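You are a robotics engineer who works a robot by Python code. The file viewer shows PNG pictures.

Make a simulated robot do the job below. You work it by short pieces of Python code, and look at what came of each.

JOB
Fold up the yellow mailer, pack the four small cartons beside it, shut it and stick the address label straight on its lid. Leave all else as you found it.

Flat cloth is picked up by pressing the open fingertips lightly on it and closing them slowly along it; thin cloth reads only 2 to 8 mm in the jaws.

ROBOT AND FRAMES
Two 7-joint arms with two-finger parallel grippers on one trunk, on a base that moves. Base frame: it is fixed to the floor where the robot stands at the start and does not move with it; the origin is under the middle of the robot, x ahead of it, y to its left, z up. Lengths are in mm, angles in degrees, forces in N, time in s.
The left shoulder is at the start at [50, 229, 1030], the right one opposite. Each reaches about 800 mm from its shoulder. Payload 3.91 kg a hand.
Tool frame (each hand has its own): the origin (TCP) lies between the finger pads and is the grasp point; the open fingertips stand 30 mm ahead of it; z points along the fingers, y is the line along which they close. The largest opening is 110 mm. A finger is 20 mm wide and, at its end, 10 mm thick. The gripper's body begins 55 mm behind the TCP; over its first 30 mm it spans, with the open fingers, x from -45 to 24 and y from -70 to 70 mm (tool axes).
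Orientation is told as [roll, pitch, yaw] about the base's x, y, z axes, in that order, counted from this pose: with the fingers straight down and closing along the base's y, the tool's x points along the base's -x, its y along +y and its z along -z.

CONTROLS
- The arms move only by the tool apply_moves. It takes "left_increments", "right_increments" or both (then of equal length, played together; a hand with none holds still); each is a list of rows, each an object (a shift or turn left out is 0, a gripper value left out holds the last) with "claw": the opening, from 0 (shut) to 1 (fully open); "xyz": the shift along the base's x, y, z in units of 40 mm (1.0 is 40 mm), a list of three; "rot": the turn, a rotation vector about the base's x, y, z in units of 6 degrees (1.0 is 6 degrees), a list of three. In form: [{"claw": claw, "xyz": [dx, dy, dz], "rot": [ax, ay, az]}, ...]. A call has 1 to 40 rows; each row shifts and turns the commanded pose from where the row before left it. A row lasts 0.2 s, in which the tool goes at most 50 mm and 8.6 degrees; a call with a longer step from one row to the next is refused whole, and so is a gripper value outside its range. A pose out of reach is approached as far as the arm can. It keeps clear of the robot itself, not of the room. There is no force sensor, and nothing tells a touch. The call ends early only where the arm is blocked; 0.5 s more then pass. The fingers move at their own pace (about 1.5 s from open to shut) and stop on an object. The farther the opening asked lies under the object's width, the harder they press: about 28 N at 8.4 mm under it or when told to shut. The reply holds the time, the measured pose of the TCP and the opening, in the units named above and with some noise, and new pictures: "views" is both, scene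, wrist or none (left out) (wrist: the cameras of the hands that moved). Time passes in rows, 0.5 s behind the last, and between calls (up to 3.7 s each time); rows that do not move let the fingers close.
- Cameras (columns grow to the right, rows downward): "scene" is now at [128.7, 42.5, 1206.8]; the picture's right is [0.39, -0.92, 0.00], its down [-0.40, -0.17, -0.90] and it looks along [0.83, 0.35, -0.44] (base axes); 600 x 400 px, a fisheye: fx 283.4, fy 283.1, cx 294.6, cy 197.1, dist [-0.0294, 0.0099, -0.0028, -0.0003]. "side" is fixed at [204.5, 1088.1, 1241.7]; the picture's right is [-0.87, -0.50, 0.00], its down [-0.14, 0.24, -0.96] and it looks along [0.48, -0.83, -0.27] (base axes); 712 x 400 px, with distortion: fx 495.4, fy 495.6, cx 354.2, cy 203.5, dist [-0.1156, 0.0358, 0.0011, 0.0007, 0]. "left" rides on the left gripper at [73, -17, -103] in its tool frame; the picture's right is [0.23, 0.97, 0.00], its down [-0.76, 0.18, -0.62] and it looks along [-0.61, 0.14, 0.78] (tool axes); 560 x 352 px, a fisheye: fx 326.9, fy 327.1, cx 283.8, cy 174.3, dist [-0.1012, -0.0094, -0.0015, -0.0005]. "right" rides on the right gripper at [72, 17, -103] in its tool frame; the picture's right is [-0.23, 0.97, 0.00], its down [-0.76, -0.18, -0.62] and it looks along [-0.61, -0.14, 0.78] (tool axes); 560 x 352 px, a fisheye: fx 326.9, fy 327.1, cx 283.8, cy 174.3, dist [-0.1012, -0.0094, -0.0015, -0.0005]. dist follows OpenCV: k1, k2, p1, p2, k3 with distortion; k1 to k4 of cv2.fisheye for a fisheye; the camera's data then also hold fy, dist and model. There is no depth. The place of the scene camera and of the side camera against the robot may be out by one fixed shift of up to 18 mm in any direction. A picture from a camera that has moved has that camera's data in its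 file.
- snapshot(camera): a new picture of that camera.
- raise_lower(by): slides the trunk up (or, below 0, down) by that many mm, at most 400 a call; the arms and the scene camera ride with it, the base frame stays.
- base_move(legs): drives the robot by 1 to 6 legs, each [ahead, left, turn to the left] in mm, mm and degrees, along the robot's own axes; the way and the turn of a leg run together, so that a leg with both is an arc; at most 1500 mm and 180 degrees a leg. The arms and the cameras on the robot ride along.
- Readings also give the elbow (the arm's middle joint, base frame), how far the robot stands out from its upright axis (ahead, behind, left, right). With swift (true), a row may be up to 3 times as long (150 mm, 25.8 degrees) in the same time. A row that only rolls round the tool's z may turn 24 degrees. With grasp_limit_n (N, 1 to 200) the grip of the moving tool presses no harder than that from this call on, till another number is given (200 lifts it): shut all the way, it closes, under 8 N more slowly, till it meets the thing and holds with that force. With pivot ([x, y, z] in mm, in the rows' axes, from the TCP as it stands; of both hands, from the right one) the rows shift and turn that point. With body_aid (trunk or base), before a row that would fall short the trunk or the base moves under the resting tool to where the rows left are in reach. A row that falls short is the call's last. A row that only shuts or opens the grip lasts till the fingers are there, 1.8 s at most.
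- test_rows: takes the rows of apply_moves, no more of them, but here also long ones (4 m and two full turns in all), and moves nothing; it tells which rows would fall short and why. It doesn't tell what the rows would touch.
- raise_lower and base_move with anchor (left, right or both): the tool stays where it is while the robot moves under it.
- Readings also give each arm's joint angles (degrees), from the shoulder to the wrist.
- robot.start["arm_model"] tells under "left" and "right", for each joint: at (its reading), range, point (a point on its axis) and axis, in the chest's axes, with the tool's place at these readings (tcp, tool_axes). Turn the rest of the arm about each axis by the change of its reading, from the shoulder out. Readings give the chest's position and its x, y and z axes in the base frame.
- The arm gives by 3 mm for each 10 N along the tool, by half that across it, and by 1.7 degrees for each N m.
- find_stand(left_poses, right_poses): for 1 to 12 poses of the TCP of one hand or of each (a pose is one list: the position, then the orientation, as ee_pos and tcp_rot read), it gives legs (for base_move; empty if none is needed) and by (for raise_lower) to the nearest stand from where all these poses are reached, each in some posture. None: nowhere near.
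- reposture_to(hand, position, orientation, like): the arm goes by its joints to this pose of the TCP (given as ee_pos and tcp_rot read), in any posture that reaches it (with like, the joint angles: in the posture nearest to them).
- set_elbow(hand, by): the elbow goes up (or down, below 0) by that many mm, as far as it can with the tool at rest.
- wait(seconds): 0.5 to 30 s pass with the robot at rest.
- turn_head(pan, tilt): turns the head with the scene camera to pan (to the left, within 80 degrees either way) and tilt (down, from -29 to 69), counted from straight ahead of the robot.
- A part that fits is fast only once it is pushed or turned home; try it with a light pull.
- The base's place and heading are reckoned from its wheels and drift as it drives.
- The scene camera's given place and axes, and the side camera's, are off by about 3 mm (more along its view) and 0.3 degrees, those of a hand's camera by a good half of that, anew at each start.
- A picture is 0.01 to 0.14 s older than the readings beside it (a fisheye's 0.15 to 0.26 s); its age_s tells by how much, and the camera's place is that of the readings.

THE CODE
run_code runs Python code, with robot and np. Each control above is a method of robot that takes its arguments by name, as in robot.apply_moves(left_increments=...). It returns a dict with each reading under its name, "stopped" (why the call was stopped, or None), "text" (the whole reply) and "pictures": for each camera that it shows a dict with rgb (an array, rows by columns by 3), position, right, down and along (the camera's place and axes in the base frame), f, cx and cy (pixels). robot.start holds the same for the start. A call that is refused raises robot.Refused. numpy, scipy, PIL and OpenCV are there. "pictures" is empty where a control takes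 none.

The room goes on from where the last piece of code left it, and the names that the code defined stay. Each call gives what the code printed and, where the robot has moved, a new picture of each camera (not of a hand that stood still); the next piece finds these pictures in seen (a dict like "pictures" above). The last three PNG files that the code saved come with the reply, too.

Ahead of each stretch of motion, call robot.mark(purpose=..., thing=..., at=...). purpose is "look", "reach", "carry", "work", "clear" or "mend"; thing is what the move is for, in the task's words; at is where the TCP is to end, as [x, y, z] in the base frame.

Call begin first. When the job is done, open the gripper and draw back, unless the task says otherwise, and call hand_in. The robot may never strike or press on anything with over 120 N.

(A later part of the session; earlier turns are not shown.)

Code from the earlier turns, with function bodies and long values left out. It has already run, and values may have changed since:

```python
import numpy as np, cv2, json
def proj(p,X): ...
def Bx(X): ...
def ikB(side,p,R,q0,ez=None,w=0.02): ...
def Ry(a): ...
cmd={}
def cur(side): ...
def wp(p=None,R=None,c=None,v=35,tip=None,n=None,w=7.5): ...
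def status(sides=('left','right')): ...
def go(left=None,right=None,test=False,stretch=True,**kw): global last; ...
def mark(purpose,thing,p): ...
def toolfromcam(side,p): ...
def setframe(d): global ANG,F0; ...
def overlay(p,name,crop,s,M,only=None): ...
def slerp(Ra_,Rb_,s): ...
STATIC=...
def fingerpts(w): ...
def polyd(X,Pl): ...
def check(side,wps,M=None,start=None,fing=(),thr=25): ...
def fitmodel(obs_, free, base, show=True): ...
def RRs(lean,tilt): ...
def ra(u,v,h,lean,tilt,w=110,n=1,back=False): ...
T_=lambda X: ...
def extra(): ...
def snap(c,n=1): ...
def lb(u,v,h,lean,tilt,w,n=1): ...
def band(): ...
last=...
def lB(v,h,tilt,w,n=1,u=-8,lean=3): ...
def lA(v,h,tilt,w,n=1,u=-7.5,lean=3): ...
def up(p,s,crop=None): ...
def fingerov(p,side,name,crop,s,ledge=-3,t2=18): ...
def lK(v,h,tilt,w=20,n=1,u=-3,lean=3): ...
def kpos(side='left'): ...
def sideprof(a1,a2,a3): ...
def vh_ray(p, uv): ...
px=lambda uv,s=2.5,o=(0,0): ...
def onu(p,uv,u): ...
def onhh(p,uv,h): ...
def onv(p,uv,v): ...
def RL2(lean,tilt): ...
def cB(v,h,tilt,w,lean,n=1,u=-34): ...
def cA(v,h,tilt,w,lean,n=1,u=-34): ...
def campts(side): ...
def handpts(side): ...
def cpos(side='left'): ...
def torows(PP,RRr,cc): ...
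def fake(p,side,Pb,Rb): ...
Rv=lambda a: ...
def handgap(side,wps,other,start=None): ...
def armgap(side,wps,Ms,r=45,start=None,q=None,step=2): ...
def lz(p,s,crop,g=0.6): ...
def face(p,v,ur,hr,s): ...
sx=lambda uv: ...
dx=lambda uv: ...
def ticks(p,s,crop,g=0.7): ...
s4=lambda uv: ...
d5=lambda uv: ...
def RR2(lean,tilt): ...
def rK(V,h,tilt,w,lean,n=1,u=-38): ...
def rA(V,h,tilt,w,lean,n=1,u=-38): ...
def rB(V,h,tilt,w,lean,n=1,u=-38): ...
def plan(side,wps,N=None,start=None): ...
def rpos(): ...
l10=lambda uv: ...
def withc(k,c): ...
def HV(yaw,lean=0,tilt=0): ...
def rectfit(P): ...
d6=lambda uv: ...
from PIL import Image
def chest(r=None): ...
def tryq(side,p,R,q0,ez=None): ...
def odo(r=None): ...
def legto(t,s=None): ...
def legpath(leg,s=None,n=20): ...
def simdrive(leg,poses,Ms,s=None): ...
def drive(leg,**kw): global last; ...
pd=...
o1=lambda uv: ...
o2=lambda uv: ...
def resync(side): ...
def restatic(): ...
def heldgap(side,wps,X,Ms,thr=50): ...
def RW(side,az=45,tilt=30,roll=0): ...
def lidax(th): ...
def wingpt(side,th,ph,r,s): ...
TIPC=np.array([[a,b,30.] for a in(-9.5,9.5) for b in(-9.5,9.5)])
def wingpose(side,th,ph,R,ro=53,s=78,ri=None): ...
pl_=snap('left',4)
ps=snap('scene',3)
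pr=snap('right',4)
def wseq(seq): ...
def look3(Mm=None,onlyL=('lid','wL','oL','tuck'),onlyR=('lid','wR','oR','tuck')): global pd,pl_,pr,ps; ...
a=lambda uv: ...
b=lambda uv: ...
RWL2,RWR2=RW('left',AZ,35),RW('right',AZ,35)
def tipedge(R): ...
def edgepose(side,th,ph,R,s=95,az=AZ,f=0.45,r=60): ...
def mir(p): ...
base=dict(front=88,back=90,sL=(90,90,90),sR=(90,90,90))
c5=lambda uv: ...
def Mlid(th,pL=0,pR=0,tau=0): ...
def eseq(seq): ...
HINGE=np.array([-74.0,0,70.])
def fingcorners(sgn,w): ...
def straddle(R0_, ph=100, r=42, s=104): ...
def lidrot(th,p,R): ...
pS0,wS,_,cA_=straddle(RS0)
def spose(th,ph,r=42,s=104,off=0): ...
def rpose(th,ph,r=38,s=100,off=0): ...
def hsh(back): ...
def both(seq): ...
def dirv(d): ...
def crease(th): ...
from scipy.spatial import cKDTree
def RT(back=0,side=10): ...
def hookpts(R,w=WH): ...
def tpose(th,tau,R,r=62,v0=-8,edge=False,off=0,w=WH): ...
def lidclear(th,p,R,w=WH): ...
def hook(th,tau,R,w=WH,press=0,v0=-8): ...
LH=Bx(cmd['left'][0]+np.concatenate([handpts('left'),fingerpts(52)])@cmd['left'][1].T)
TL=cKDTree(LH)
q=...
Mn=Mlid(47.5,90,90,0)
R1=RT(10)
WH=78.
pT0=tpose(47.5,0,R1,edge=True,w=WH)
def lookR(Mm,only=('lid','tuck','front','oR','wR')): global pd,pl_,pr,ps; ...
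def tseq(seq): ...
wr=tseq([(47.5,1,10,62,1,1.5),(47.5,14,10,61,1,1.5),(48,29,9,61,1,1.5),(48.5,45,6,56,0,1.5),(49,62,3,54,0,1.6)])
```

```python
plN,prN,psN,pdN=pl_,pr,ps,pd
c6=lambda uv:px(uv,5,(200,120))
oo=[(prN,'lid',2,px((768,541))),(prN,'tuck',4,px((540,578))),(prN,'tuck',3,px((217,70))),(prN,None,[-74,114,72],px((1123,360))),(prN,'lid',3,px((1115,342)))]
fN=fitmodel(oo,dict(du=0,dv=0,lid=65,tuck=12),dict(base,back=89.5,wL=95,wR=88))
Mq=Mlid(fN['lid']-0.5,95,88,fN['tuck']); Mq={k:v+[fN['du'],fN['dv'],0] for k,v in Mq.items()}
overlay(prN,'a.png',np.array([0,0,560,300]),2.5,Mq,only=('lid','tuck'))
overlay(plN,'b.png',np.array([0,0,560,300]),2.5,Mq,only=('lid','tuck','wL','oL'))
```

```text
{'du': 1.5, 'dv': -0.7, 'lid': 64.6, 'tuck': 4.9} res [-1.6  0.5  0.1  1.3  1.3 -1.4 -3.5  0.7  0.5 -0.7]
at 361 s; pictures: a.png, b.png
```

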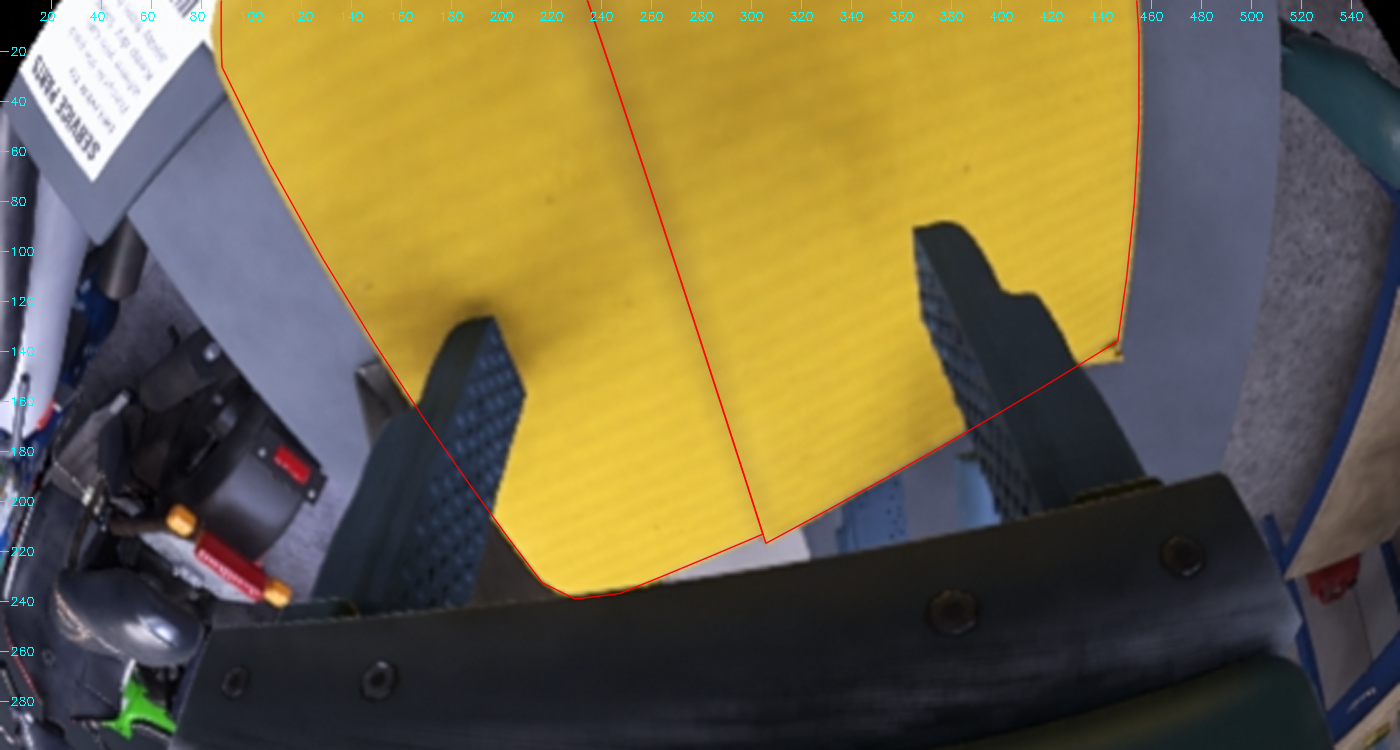

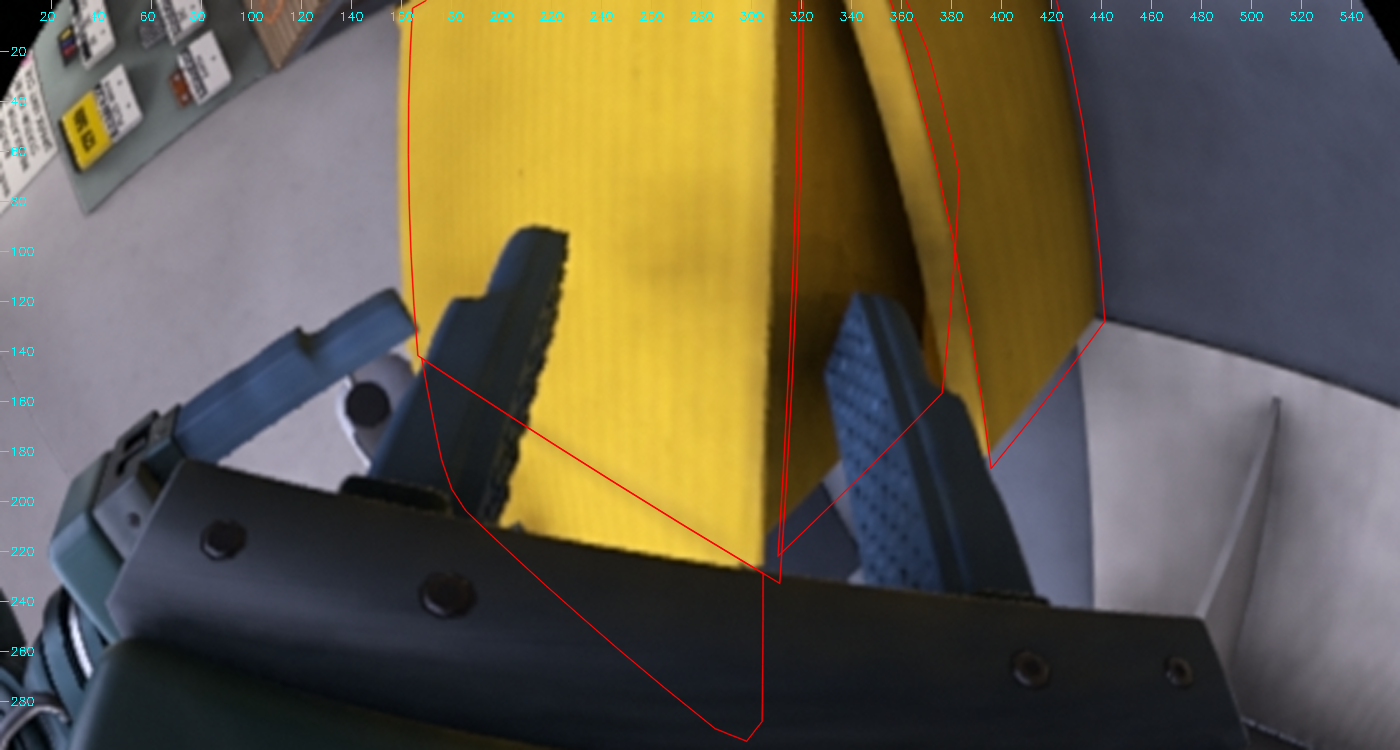

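```python
setframe([0.5,-3,0]); SB={k:Bx(v) for k,v in STATIC.items()}
from scipy.optimize import brentq
def padpose(th,tau,e=8,gap=0,c=3,w=108,v0=-12,b=None):
    E=crease(th)+62*dirv(th+tau)+[0,v0,0]
    def f(b):
        R=RT(b); zz=dirv(180-b); nn=dirv(90-b)
        sup=1.4*abs(dirv(th+tau+90)@nn)
        return E+(gap+sup)*nn+e*zz-hookpts(R,w)[0],R
    if b is None: b=brentq(lambda b:lidclear(th,*f(b),w)-c,-40,45)
    return (*f(b),b)
q=np.array(last['right_joint angles'],float)
RLs=RW('left',35,40,-90); C_=TIPC@RLs.T; pLs=np.array([-75.6-25,-12,63])-C_[np.argmax(C_[:,0])]
LH=pLs+np.concatenate([handpts('left'),fingerpts(0)])@RLs.T; TL=cKDTree(LH); print('L stop',pLs,'hmin',LH[:,2].min(),np.round(ikB('left',pLs,RLs,np.array(last['left_joint angles'],float))[0]))
for th,tau,e,c in ((63,0,9,0),(62,15,9,2),(60,30,8,4),(58,45,8,4),(56,60,7,4),(55,78,7,3),(55,95,6,2)):
    p,R,b=padpose(th,tau,e,0,c); ps_=p+[-25,0,0]; q,er=ikB('right',ps_,R,q); Mm=Mlid(th,90,90,tau); X=p+handpts('right')@R.T; Fg=p+fingerpts(108)@R.T
    print(th,tau,np.round(p),'b',round(b,1),'E',np.round(crease(th)+62*dirv(th+tau))[[0,2]],'e',round(er,1),np.round(q),{k:round(float(polyd(X,Mm[k]).min())) for k in ('lid','tuck')},'f-front',round(float(polyd(Fg,Mm['front']).min())),'L',round(TL.query(np.concatenate([X,Fg])+[-25,0,0])[0].min()),'label',round(float(polyd(np.concatenate([X,Fg]),SB['label']).min())))
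pl0,Rl0=cur('left'); Mn=Mlid(64,95,88,5)
wl=[wp(pl0+[-3,28,12],Rl0,wS,v=18),wp([-55,150,160],slerp(Rl0,RLs,0.35),20),wp([-125,95,135],slerp(Rl0,RLs,0.8),0),wp(pLs+[-14,14,16],RLs,0),wp(pLs,RLs,0,v=12)]
check('left',wl,Mn,fing=('lid','back','oL'),thr=50)
RH=Bx(cmd['right'][0]+np.concatenate([handpts('right'),fingerpts(108)])@cmd['right'][1].T); handgap('left',wl,RH)
go(left=wl,test=True);
```

```text
L stop [-129.9   -3.1   75. ] hmin 48.062133359179924 [ 52.  29. -77. 122.  18. -71.  56.]
63 0 [ 52.  -8. 165.] b 21.5 E [111. 164.] e 0.0 [ 117.    8. -130.   76.  -65.   45.  144.] {'lid': 78, 'tuck': 72} f-front 78 L 86 label 108
62 15 [ 57.  -8. 162.] b 13.0 E [115. 152.] e 0.0 [ 112.    6. -125.   66.  -57.   56.  135.] {'lid': 72, 'tuck': 72} f-front 81 L 93 label 97
60 30 [ 57.  -8. 160.] b 6.3 E [114. 143.] e 0.0 [ 109.    4. -123.   57.  -53.   65.  130.] {'lid': 66, 'tuck': 66} f-front 75 L 93 label 91
58 45 [ 55.  -8. 155.] b 0.9 E [110. 133.] e 0.0 [ 106.    2. -122.   50.  -50.   72.  126.] {'lid': 58, 'tuck': 58} f-front 65 L 90 label 86
56 60 [ 50.  -8. 151.] b -2.6 E [102. 124.] e 0.0 [ 104.    1. -121.   47.  -48.   75.  125.] {'lid': 50, 'tuck': 50} f-front 54 L 84 label 85
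55 78 [ 39.  -8. 140.] b -5.6 E [ 91. 111.] e 0.0 [ 103.    1. -121.   47.  -47.   76.  125.] {'lid': 36, 'tuck': 36} f-front 37 L 71 label 86
55 95 [ 25.  -8. 130.] b -5.3 E [ 76. 100.] e 0.0 [ 104.    4. -122.   55.  -48.   73.  128.] {'lid': 25, 'tuck': 25} f-front 24 L 53 label 93
left 12 rows {'f:lid': (10.2, 0), 'f:back': (25.6, 12), 'f:oL': (16.8, 0), 'hmin': (63.2, 12), 'f:hmin': (48.1, 12)}
gap to other hand 52.5 0
12 rows; every row is in reach
at 361 s; pictures: scene, side
```

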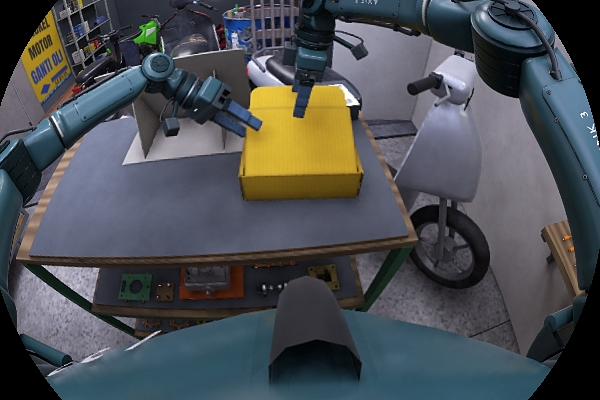

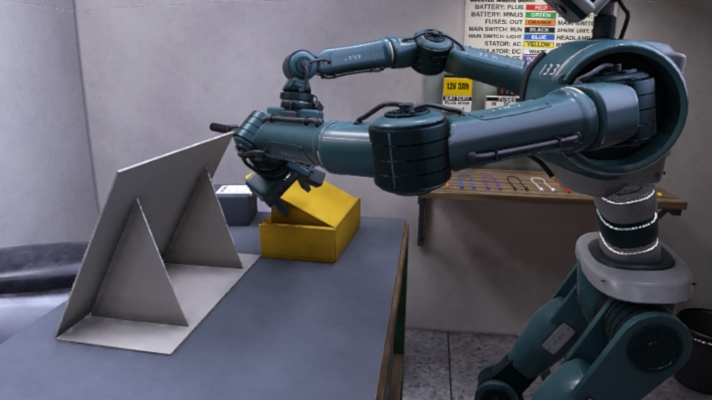

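```python
OFFR=np.array([-1.3,0,-1.0])
p1=tpose(64,3,RT(13),50,v0=-10,off=1.5,w=108); p2=tpose(63,0,RT(25.5),65,v0=-12,off=0.5,w=108); p3,R3,b3=padpose(63,0,9,2,0)
pr0=cur('right')[0]; print(pr0,p1,p2,p3,lidclear(63,p2,RT(25.5),108))
wr=[wp(pr0+[-1,0,1],RT(4),108,n=1),wp(p1+OFFR,RT(13),108,n=4),wp(p2+OFFR,RT(25.5),108,n=4),wp(p3+OFFR,R3,108,n=3)]
go(left=wl,right=wr,test=True)
mark('mend','mailer tuck flap',p3)
go(left=wl,right=wr)
lookR(Mlid(63,90,90,0))
```

```text
[ 44.6  -0.9 177.5] [ 41.5  -5.9 174.1] [ 50.1  -7.9 172. ] [ 54.   -7.9 165.7] 3.3532873655581716
12 rows; every row is in reach
t 363.5 12 rows
left tcp [-129.2   -3.2   74.5] err [ 0.7 -0.1 -0.5] rot err [-0.1  0.3 -0.5] w 0.1 q [ 73.  30. -98. 122.  21. -64.  75.] elb [-232.  380.  232.]
right tcp [ 53.6  -9.5 167.4] err [ 0.9 -1.7  2.7] rot err [ 0.5 -0.   0. ] w 107.9 q [ 113.    7. -127.   68.  -63.   48.  138.] elb [-229. -237.  432.]
at 363 s; pictures: scene, right, left, side, a.png, b.png, c.png
```

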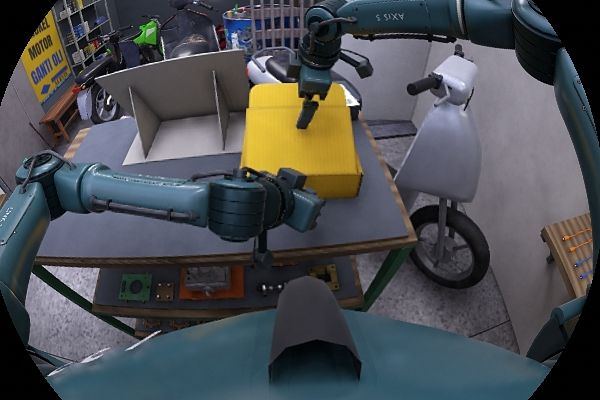

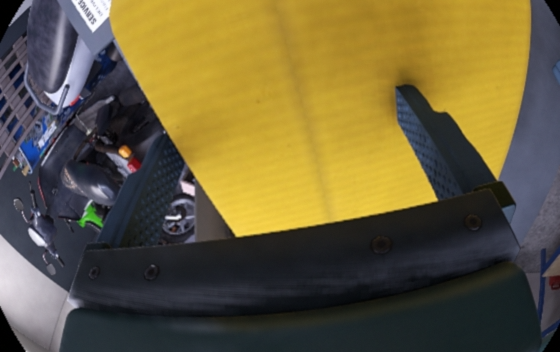

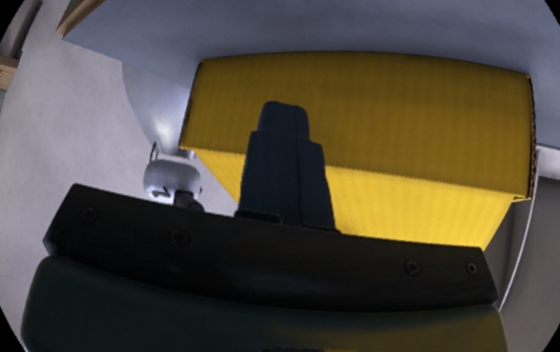

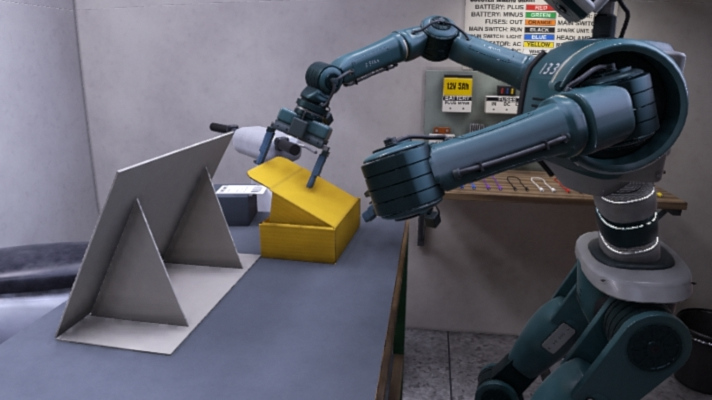

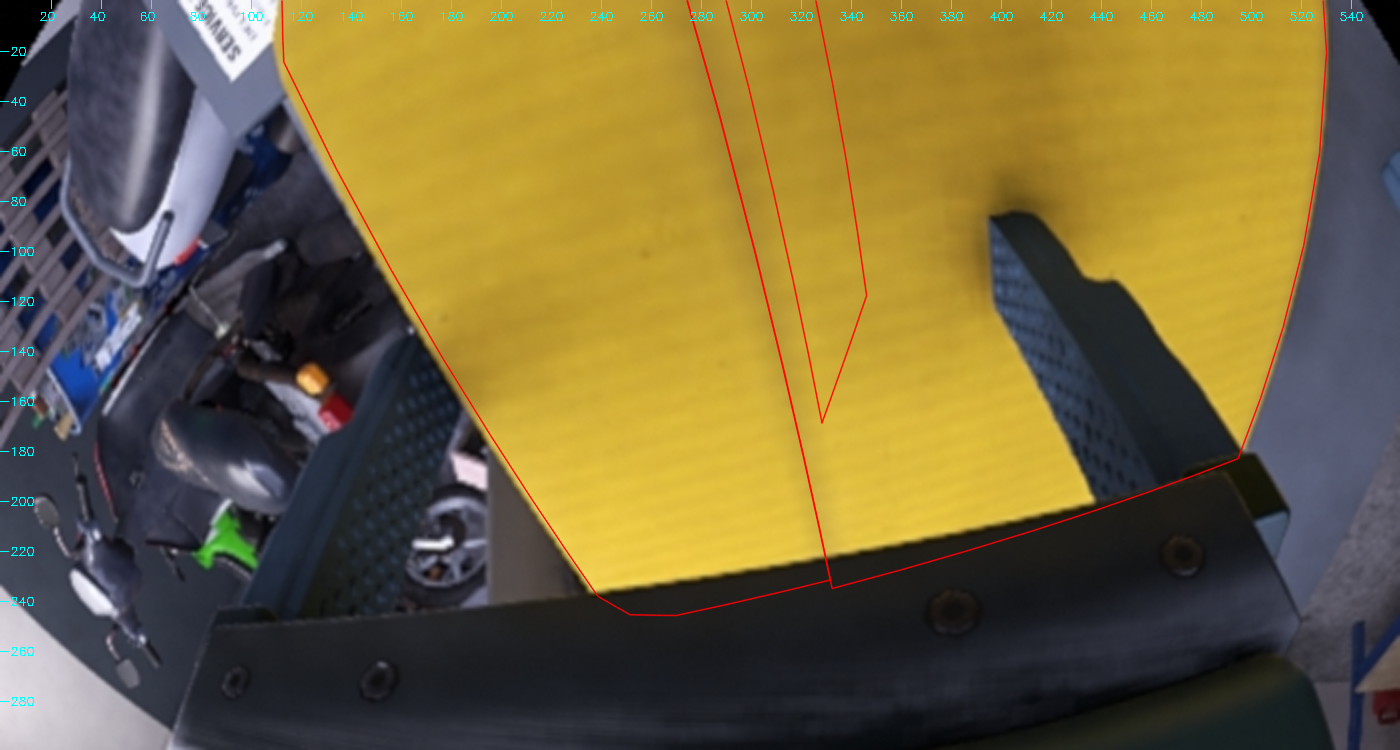

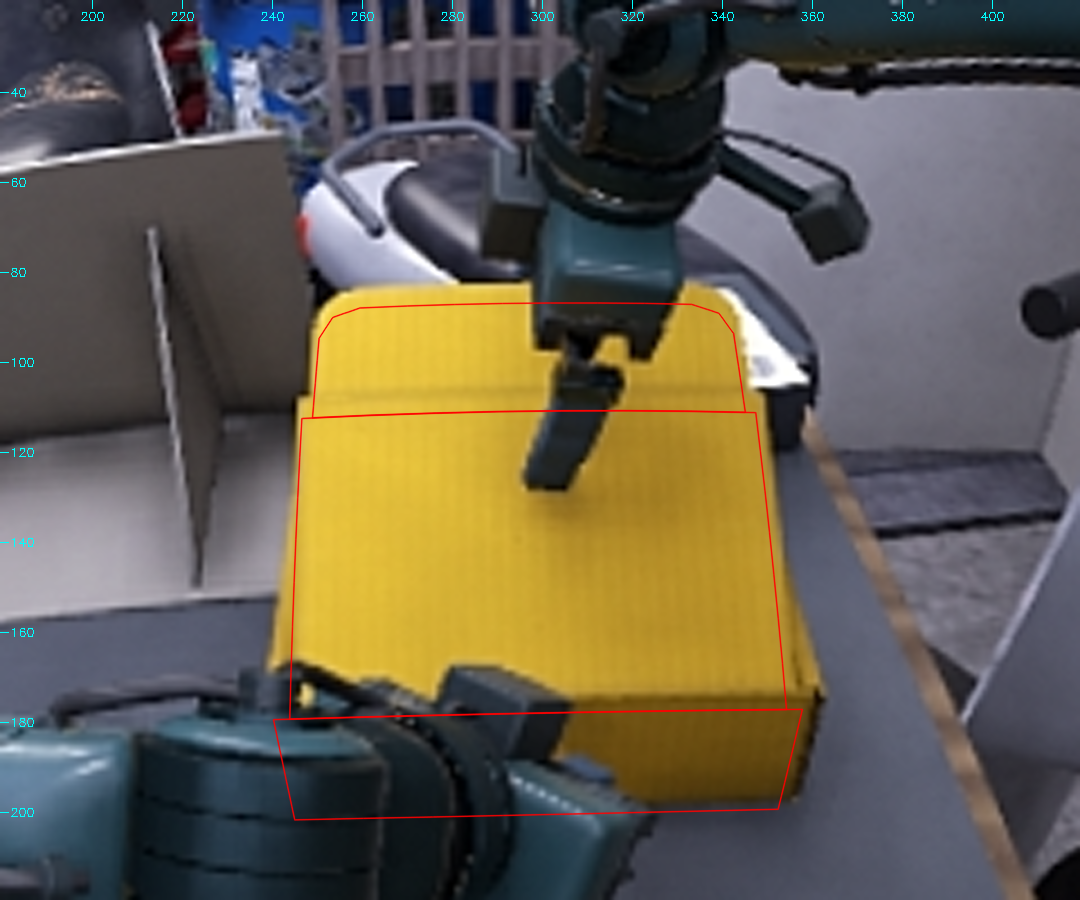

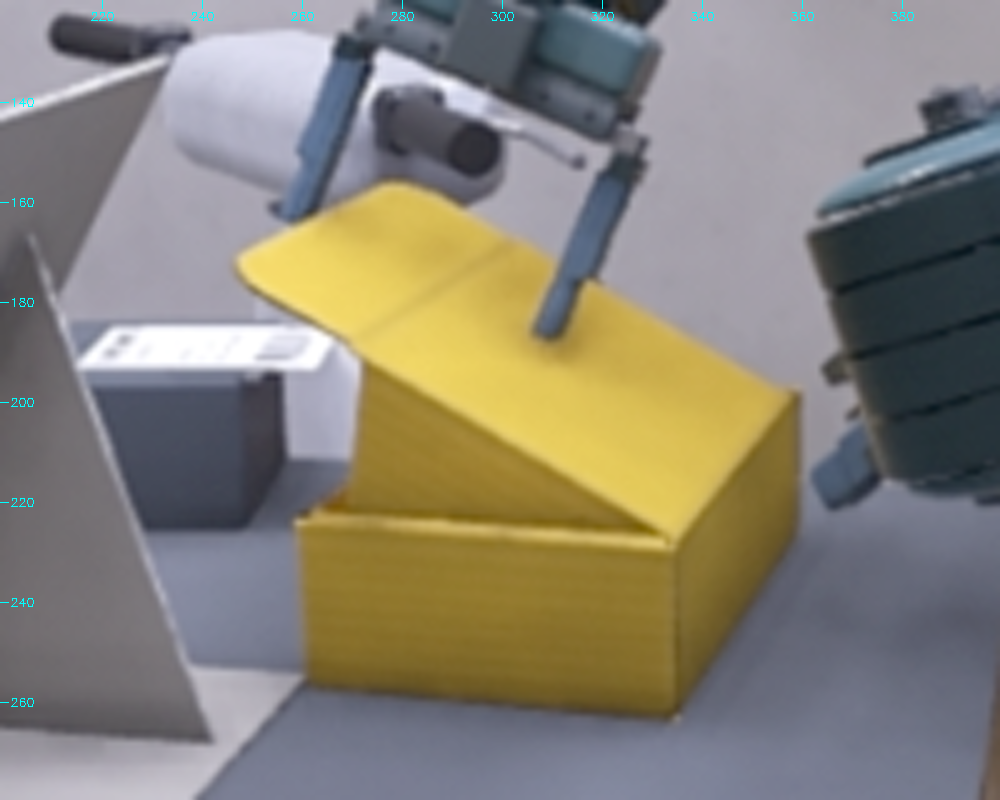

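```python
prO,plO,pdO=pr,pl_,pd
P_,R_=toolfromcam('right',prO); print('tcp',Bx(P_))
for name,t in (('tip right',[10,-54,30]),('tip left',[-10,-54,30]),('10 up right',[10,-54,20]),('10 up left',[-10,-54,20]),('near tip',[10,54,30])):
    X=P_+R_@np.array(t,float); print(name,np.round(Bx(X),1),np.round((proj(prO,X)[0]+.5)*2.5))
Image.fromarray(ticks(prO,8,(120,90,250,210))).save('a.png')
Image.fromarray(ticks(pdO,10,(235,135,325,205))).save('b.png')
for uv in ((413,326),(480,430),(290,97)): print(uv,[np.round(onhh(prO,px(uv),h),1) for h in (160,164,168)])
print('back wall foot',onhh(plO,(205,59),1.5),onhh(plO,(350,53),1.5),onhh(plO,(530,76),1.5))
```

```text
tcp [ 54.1  -8.6 166.5]
tip right [115.8 -13.1 157.2] [437. 325.]
tip left [114.5   6.5 160.6] [473. 404.]
10 up right [112.2 -14.9 166.3] [423. 352.]
10 up left [110.9   4.7 169.7] [462. 433.]
near tip [ 15.4 -12.8 117.5] [986. 212.]
(413, 326) [array([119.1, -15.5, 160. ]), array([113.6, -19.5, 164. ]), array([108.1, -23.6, 168. ])]
(480, 430) [array([118.2,  16.6, 160. ]), array([112.8,  10.9, 164. ]), array([107.3,   5.3, 168. ])]
(290, 97) [array([118.7, -71.6, 160. ]), array([113.2, -72.9, 164. ]), array([107.7, -74.3, 168. ])]
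back wall foot [ -74.6 -114.7    1.5] [-73.   -1.7   1.5] [-75.2 115.5   1.5]
at 363 s; pictures: a.png, b.png
```

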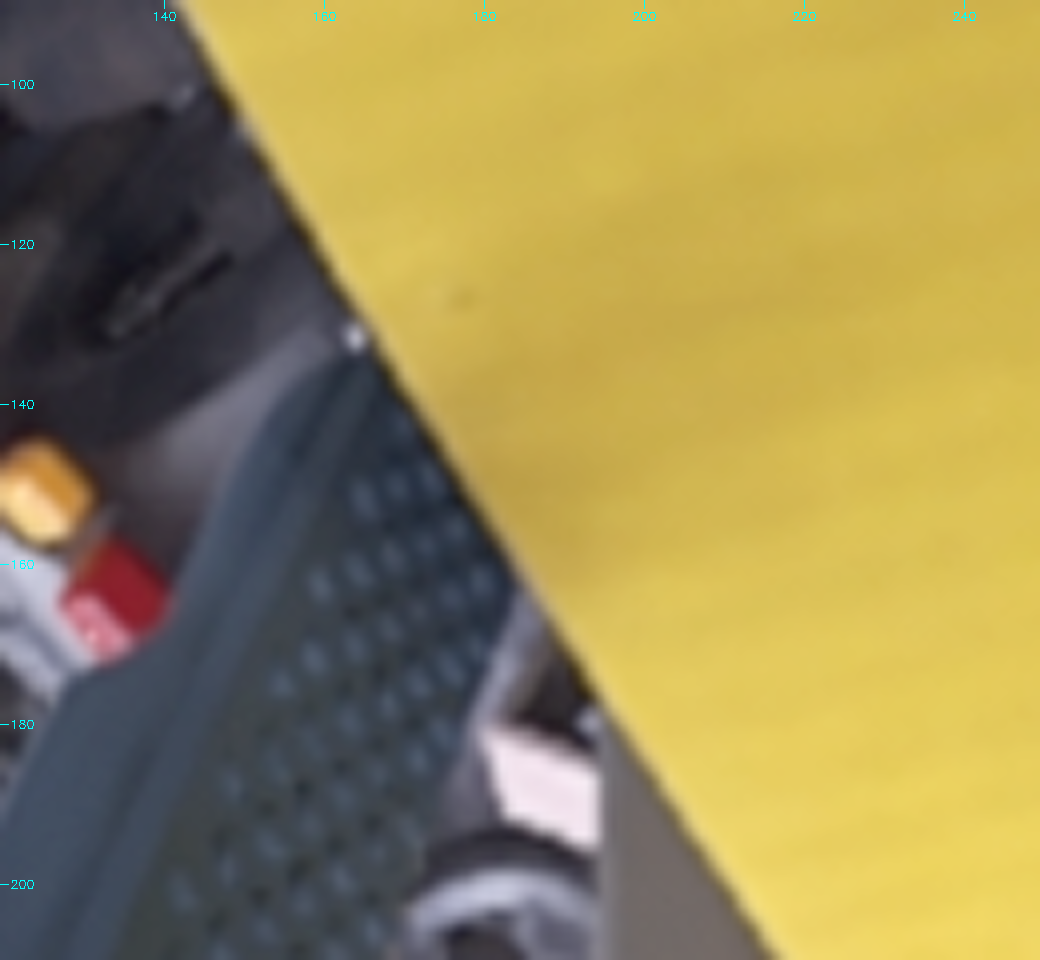

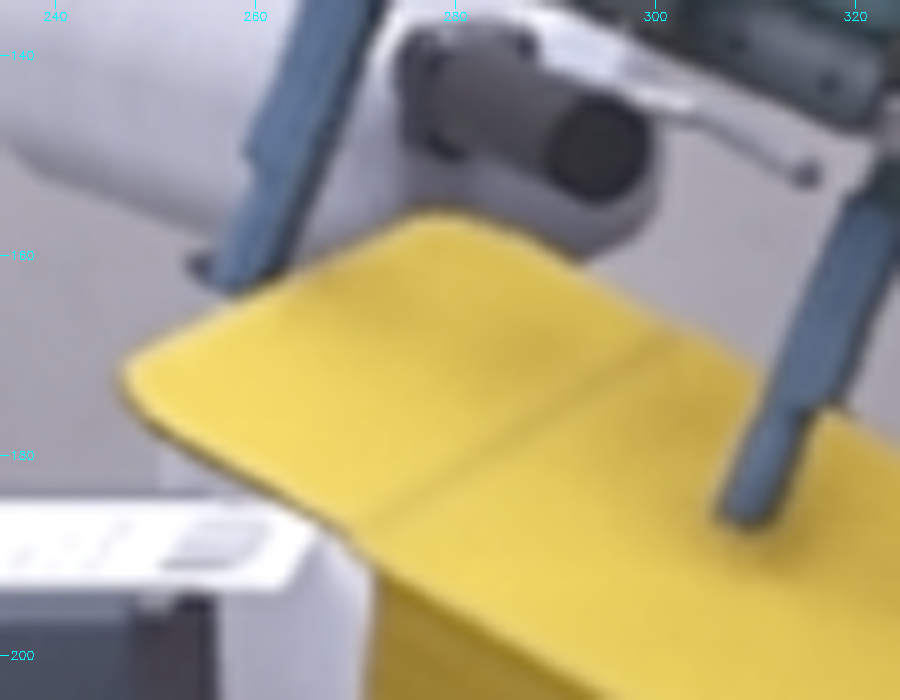

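```python
setframe([-25.5,0,0]); SB={k:Bx(v) for k,v in STATIC.items()}
OFFR=np.array([-0.7,0,-1.8])
def pseq(seq):
    o=[]
    for th,tau,e,gap,c,n in seq:
        p,R,b=padpose(th,tau,e,gap,c); o.append(wp(p+OFFR,R,108,n=n)); print(th,tau,np.round(p,1),round(b,1))
    return o
wr=pseq([(62.5,4,9,0,2,4),(62,15,9,-3,3,2),(60,30,8,-4,4,2),(58,45,8,-4,4,2)])
mark('work','mailer tuck flap',wr[-1]['p'])
go(right=wr); status(['left'])
lookR(Mlid(58,90,90,45))
```

```text
62.5 4 [ 53.3  -7.9 165.5] 18.7
62 15 [ 53.9  -7.9 161. ] 12.9
60 30 [ 53.2  -7.9 158.5] 7.2
58 45 [ 50.9  -7.9 154.2] 2.1
t 365.9 10 rows
right tcp [ 56.9 -10.  156.7] err [ 6.7 -2.1  4.3] rot err [ 0.4 -1.6 -0.1] w 110.2 q [ 107.    4. -121.   54.  -52.   68.  128.] elb [-193. -219.  399.]
left tcp [-108.3   -3.6   76.2] err [-3.9 -0.5  1.2] rot err [-0.2  0.5 -0.7] w 0.1 q [ 73.  30. -98. 123.  21. -64.  75.] elb [-212.  381.  233.]
at 366 s; pictures: scene, right, left, side, a.png, b.png, c.png
```

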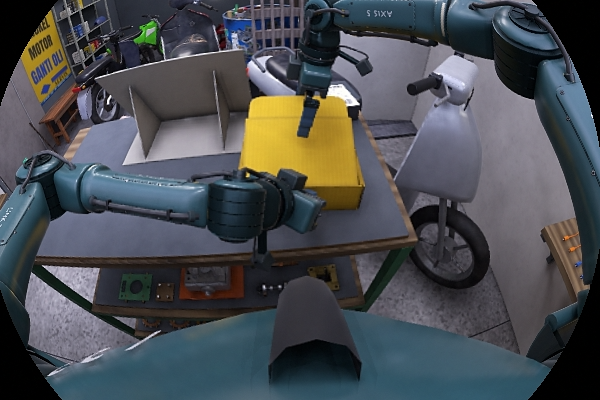

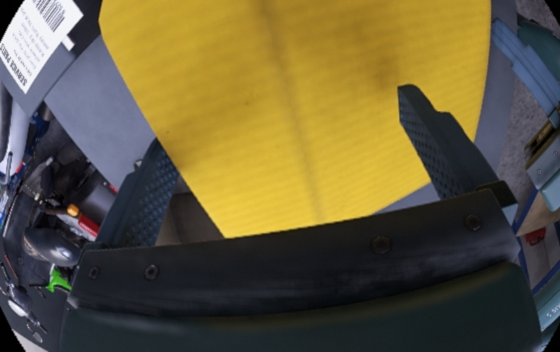

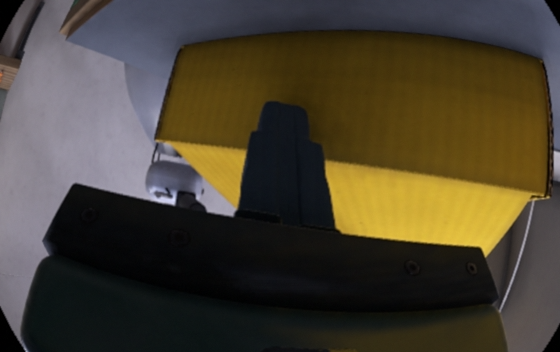

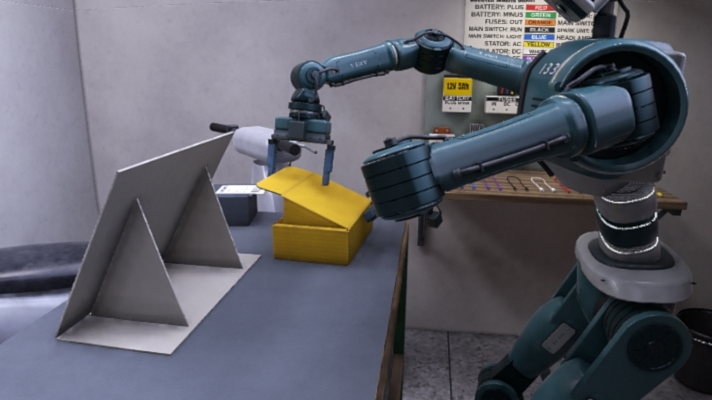

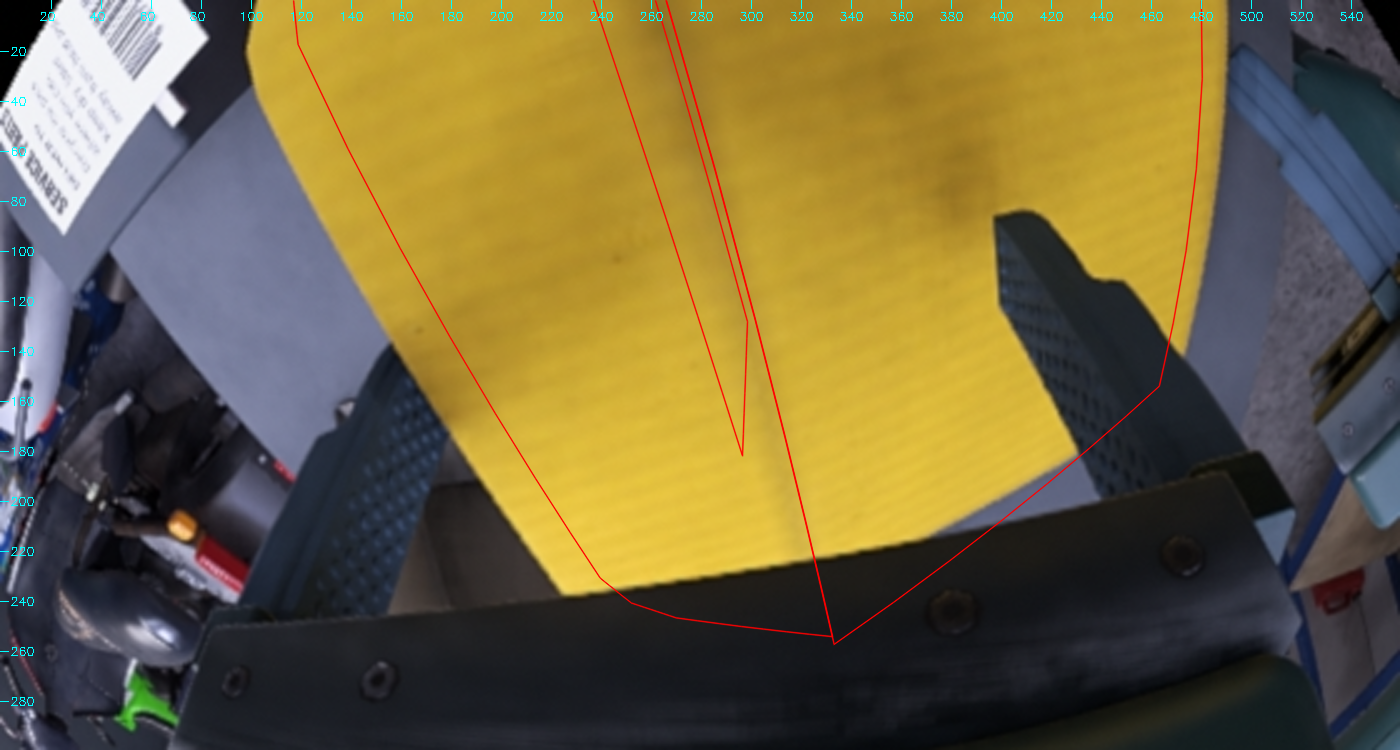

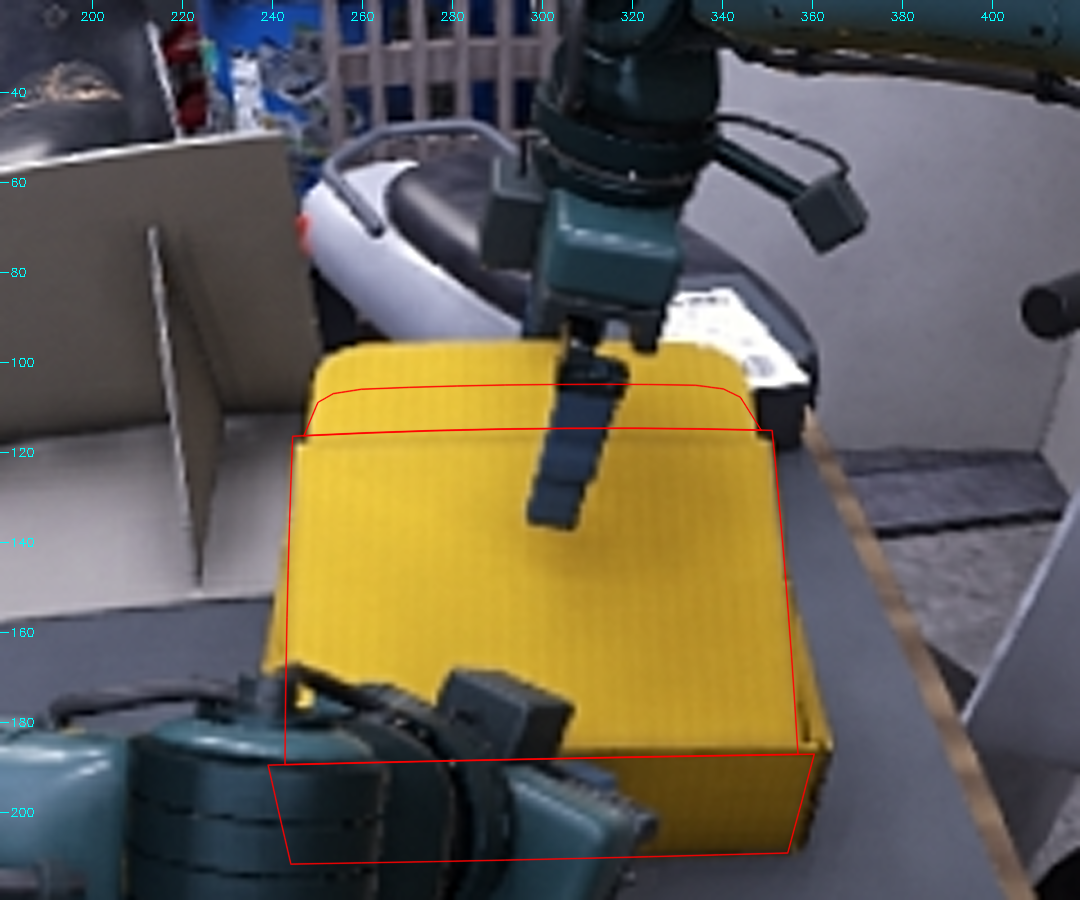

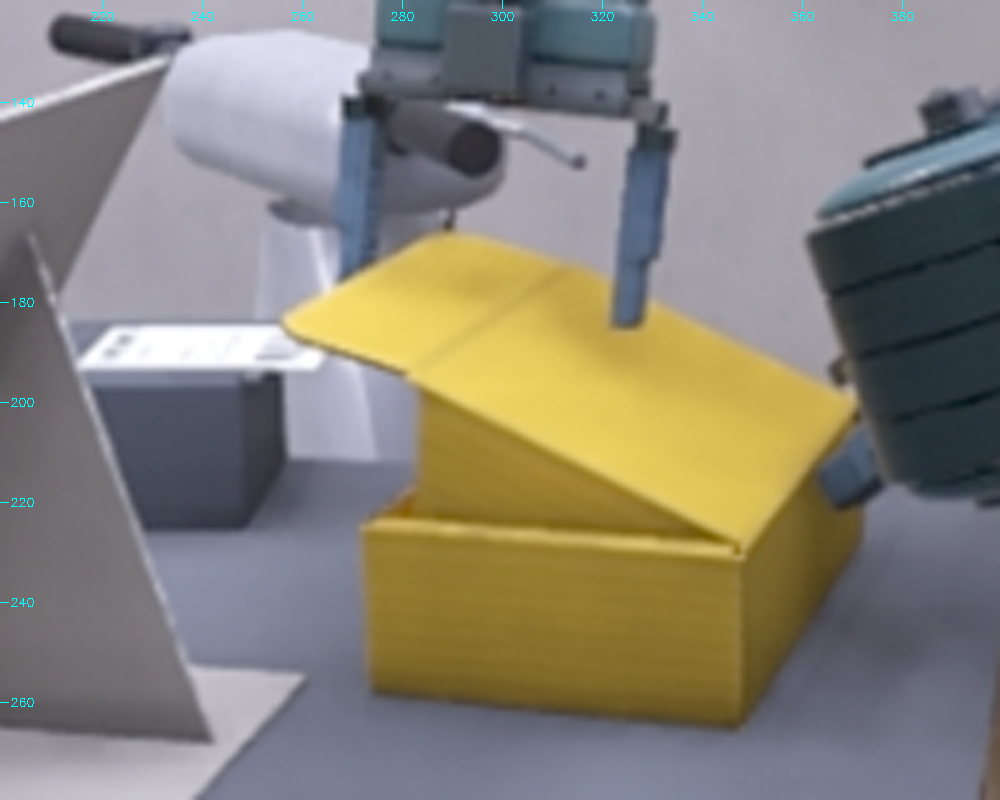

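```python
wr=pseq([(59,36,19,-7,5,2),(57,52,19,-6,4,2.2),(55,70,19,-5,4,2.4)])
go(right=wr,test=True)
go(right=wr); status(['left'])
lookR(Mlid(55,90,90,70))
```

```text
59 36 [ 51.1  -7.9 151.4] 0.3
57 52 [ 47.6  -7.9 145.7] -4.2
55 70 [ 39.4  -7.9 138.3] -8.1
7 rows; every row is in reach
t 367.8 7 rows
right tcp [ 41.7 -10.3 137. ] err [ 3.  -2.5  0.5] rot err [ 0.6 -1.  -0.2] w 108.9 q [ 101.    0. -120.   44.  -47.   79.  124.] elb [-187. -205.  370.]
left tcp [-108.3   -3.1   74.8] err [-3.9  0.  -0.2] rot err [-0.2  0.7 -1. ] w 0.1 q [ 73.  30. -98. 123.  21. -64.  74.] elb [-212.  381.  233.]
at 368 s; pictures: scene, right, side, a.png, b.png, c.png
```

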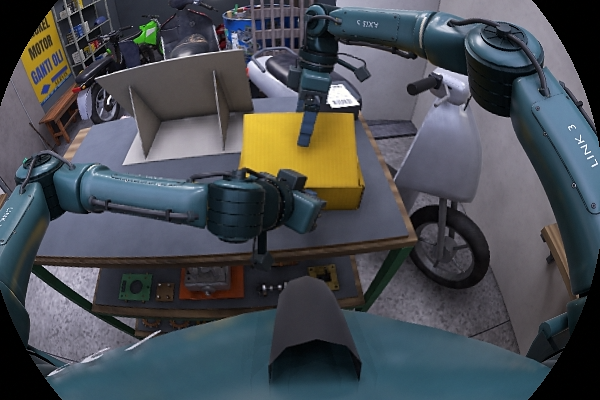

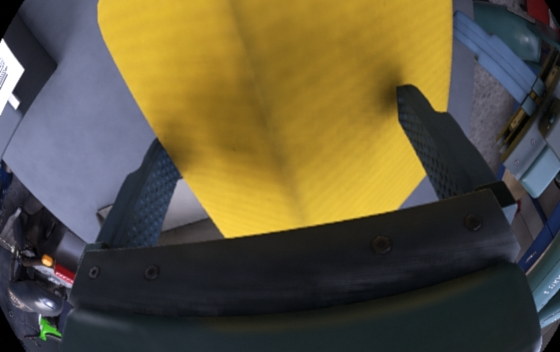

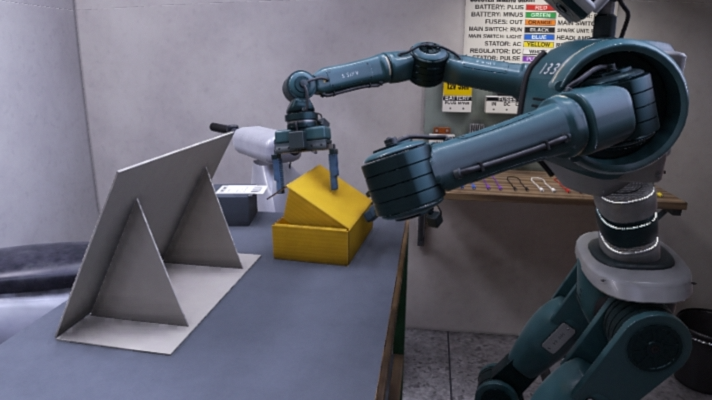

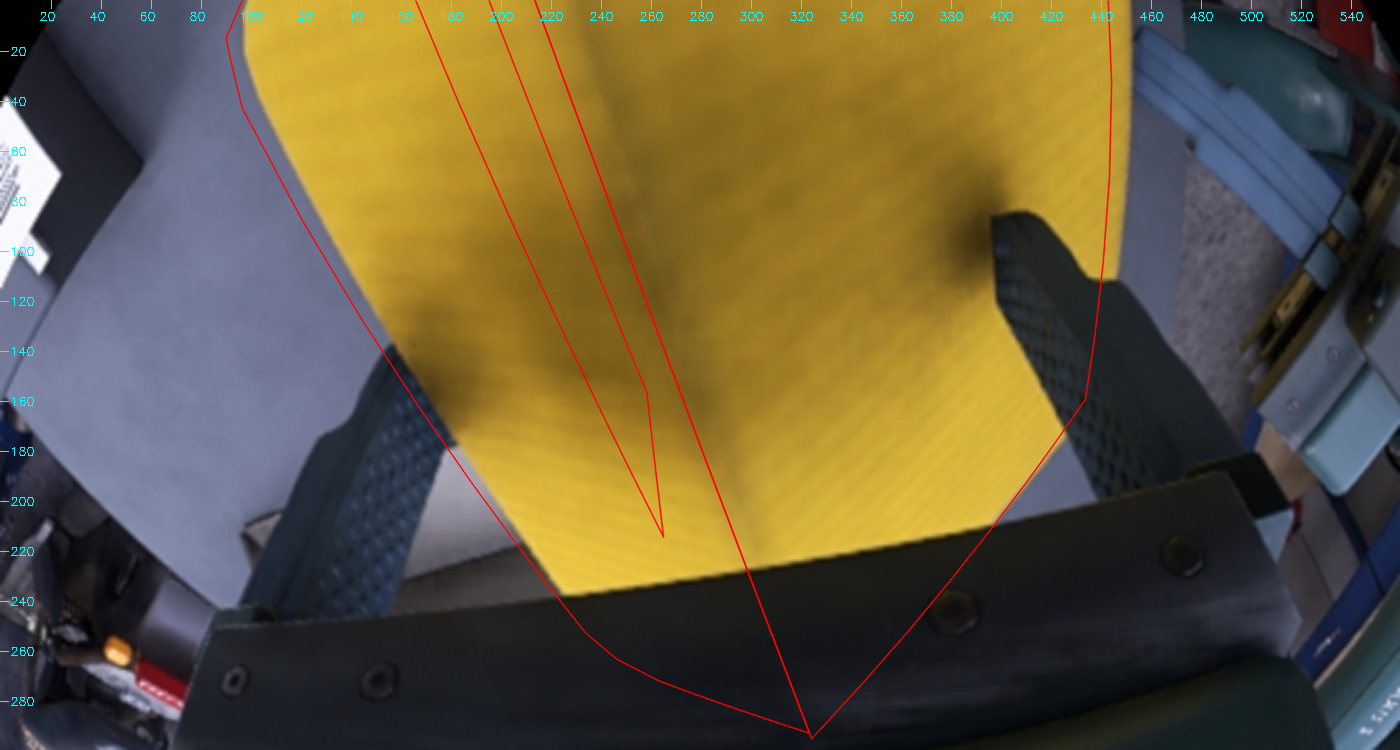

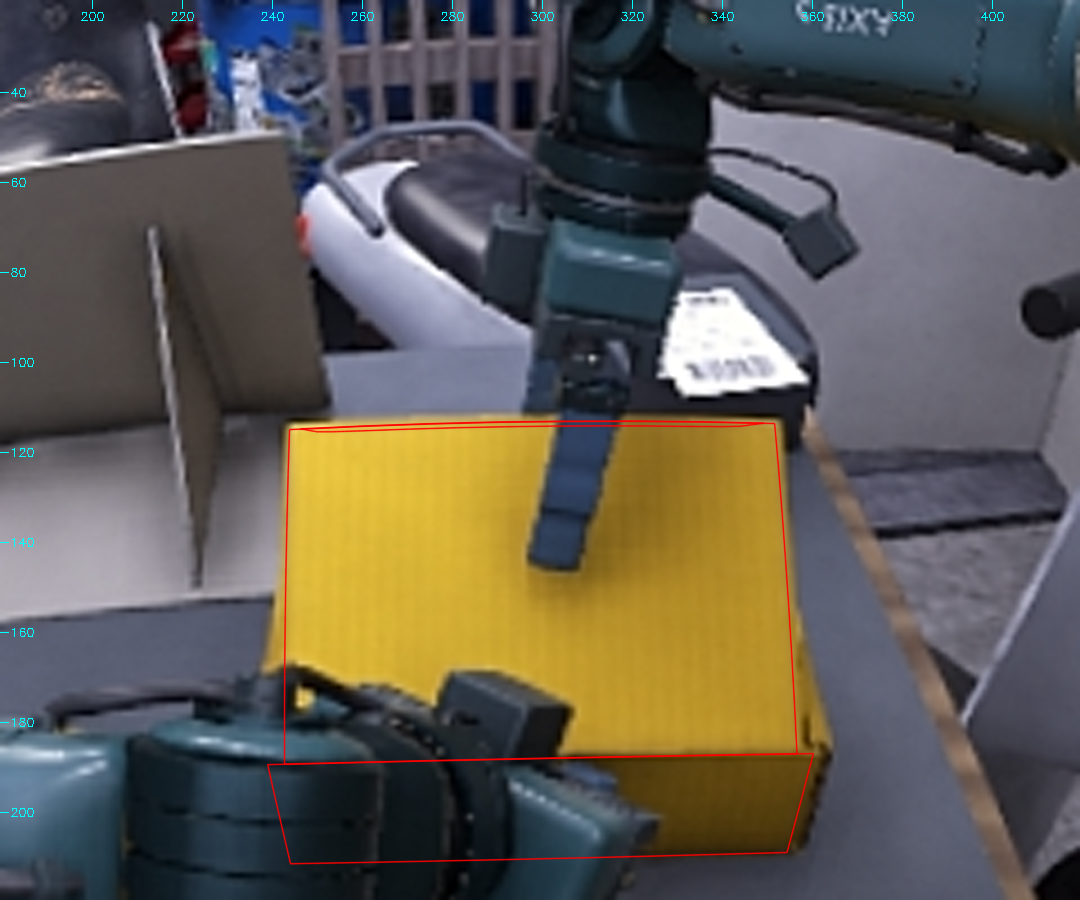

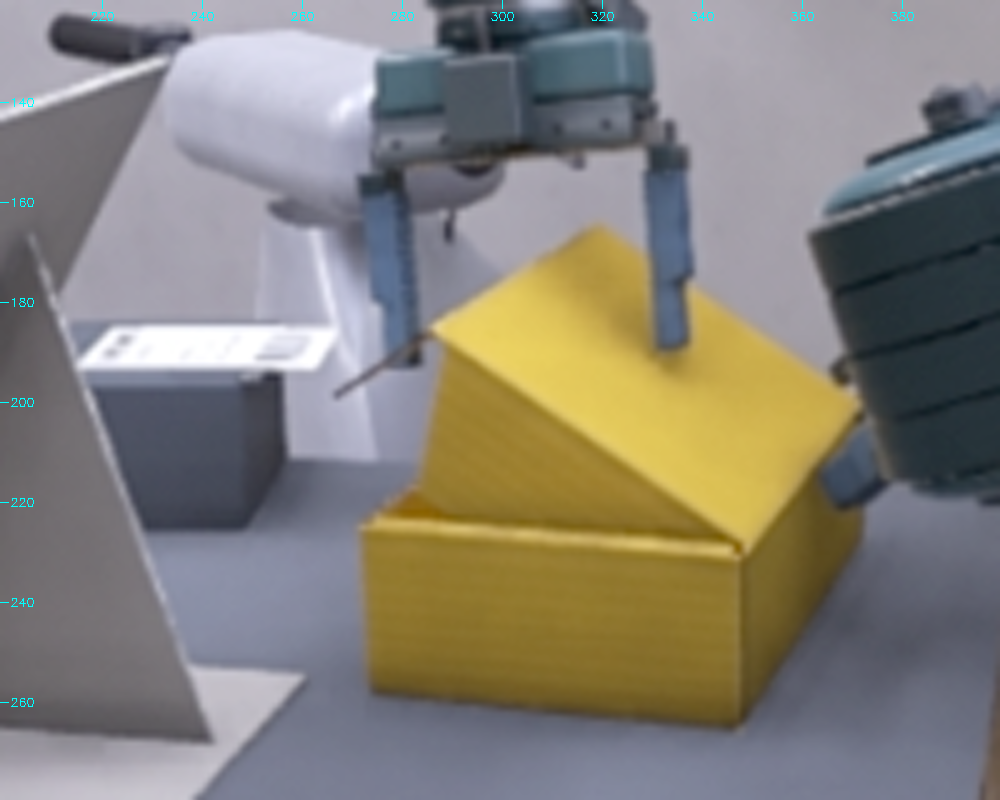

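```python
wr=pseq([(54,85,17,-5,3,1.8),(53,100,17,-5,2,1.8),(53,100,17,-5,2,1),(53,80,15,0,0,2),(53,58,10,3,0,2.4),(53,54,-3,4,0,1.8)])
Mn=Mlid(53,90,90,100); check('right',wr,Mn,fing=('front','label'),thr=60)
LH=Bx(cmd['left'][0]+np.concatenate([handpts('left'),fingerpts(0)])@cmd['left'][1].T); handgap('right',wr,LH)
go(right=wr,test=True)
mark('work','mailer tuck flap',wr[-1]['p'])
go(right=wr); status(['left'])
lookR(Mlid(53,90,90,57))
```

```text
54 85 [ 28.3  -7.9 130.8] -7.9
53 100 [ 13.8  -7.9 122.5] -6.0
53 100 [ 13.8  -7.9 122.5] -6.0
53 80 [ 35.8  -7.9 136.8] -5.8
53 58 [ 48.8  -7.9 155.7] 1.0
53 54 [ 46.8  -7.9 165.3] 9.1
right 11 rows {'lid': (11.0, 4), 'wR': (43.7, 4), 'tuck': (11.0, 4), 'f:front': (13.1, 4), 'hmin': (163.2, 4), 'f:hmin': (82.9, 4)}
gap to other hand 38.2 4
11 rows; every row is in reach
t 370.4 11 rows
right tcp [ 45.9  -7.5 163.8] err [-0.2  0.3  0.3] rot err [0.1 0.5 0.1] w 110.0 q [ 111.    7. -122.   64.  -56.   62.  133.] elb [-199. -235.  419.]
left tcp [-104.2   -3.5   75.2] err [ 0.2 -0.4  0.2] rot err [-0.2  0.3 -0.6] w 0.1 q [ 73.  30. -98. 122.  21. -64.  74.] elb [-212.  381.  233.]
at 370 s; pictures: scene, right, left, side, a.png, b.png, c.png
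```

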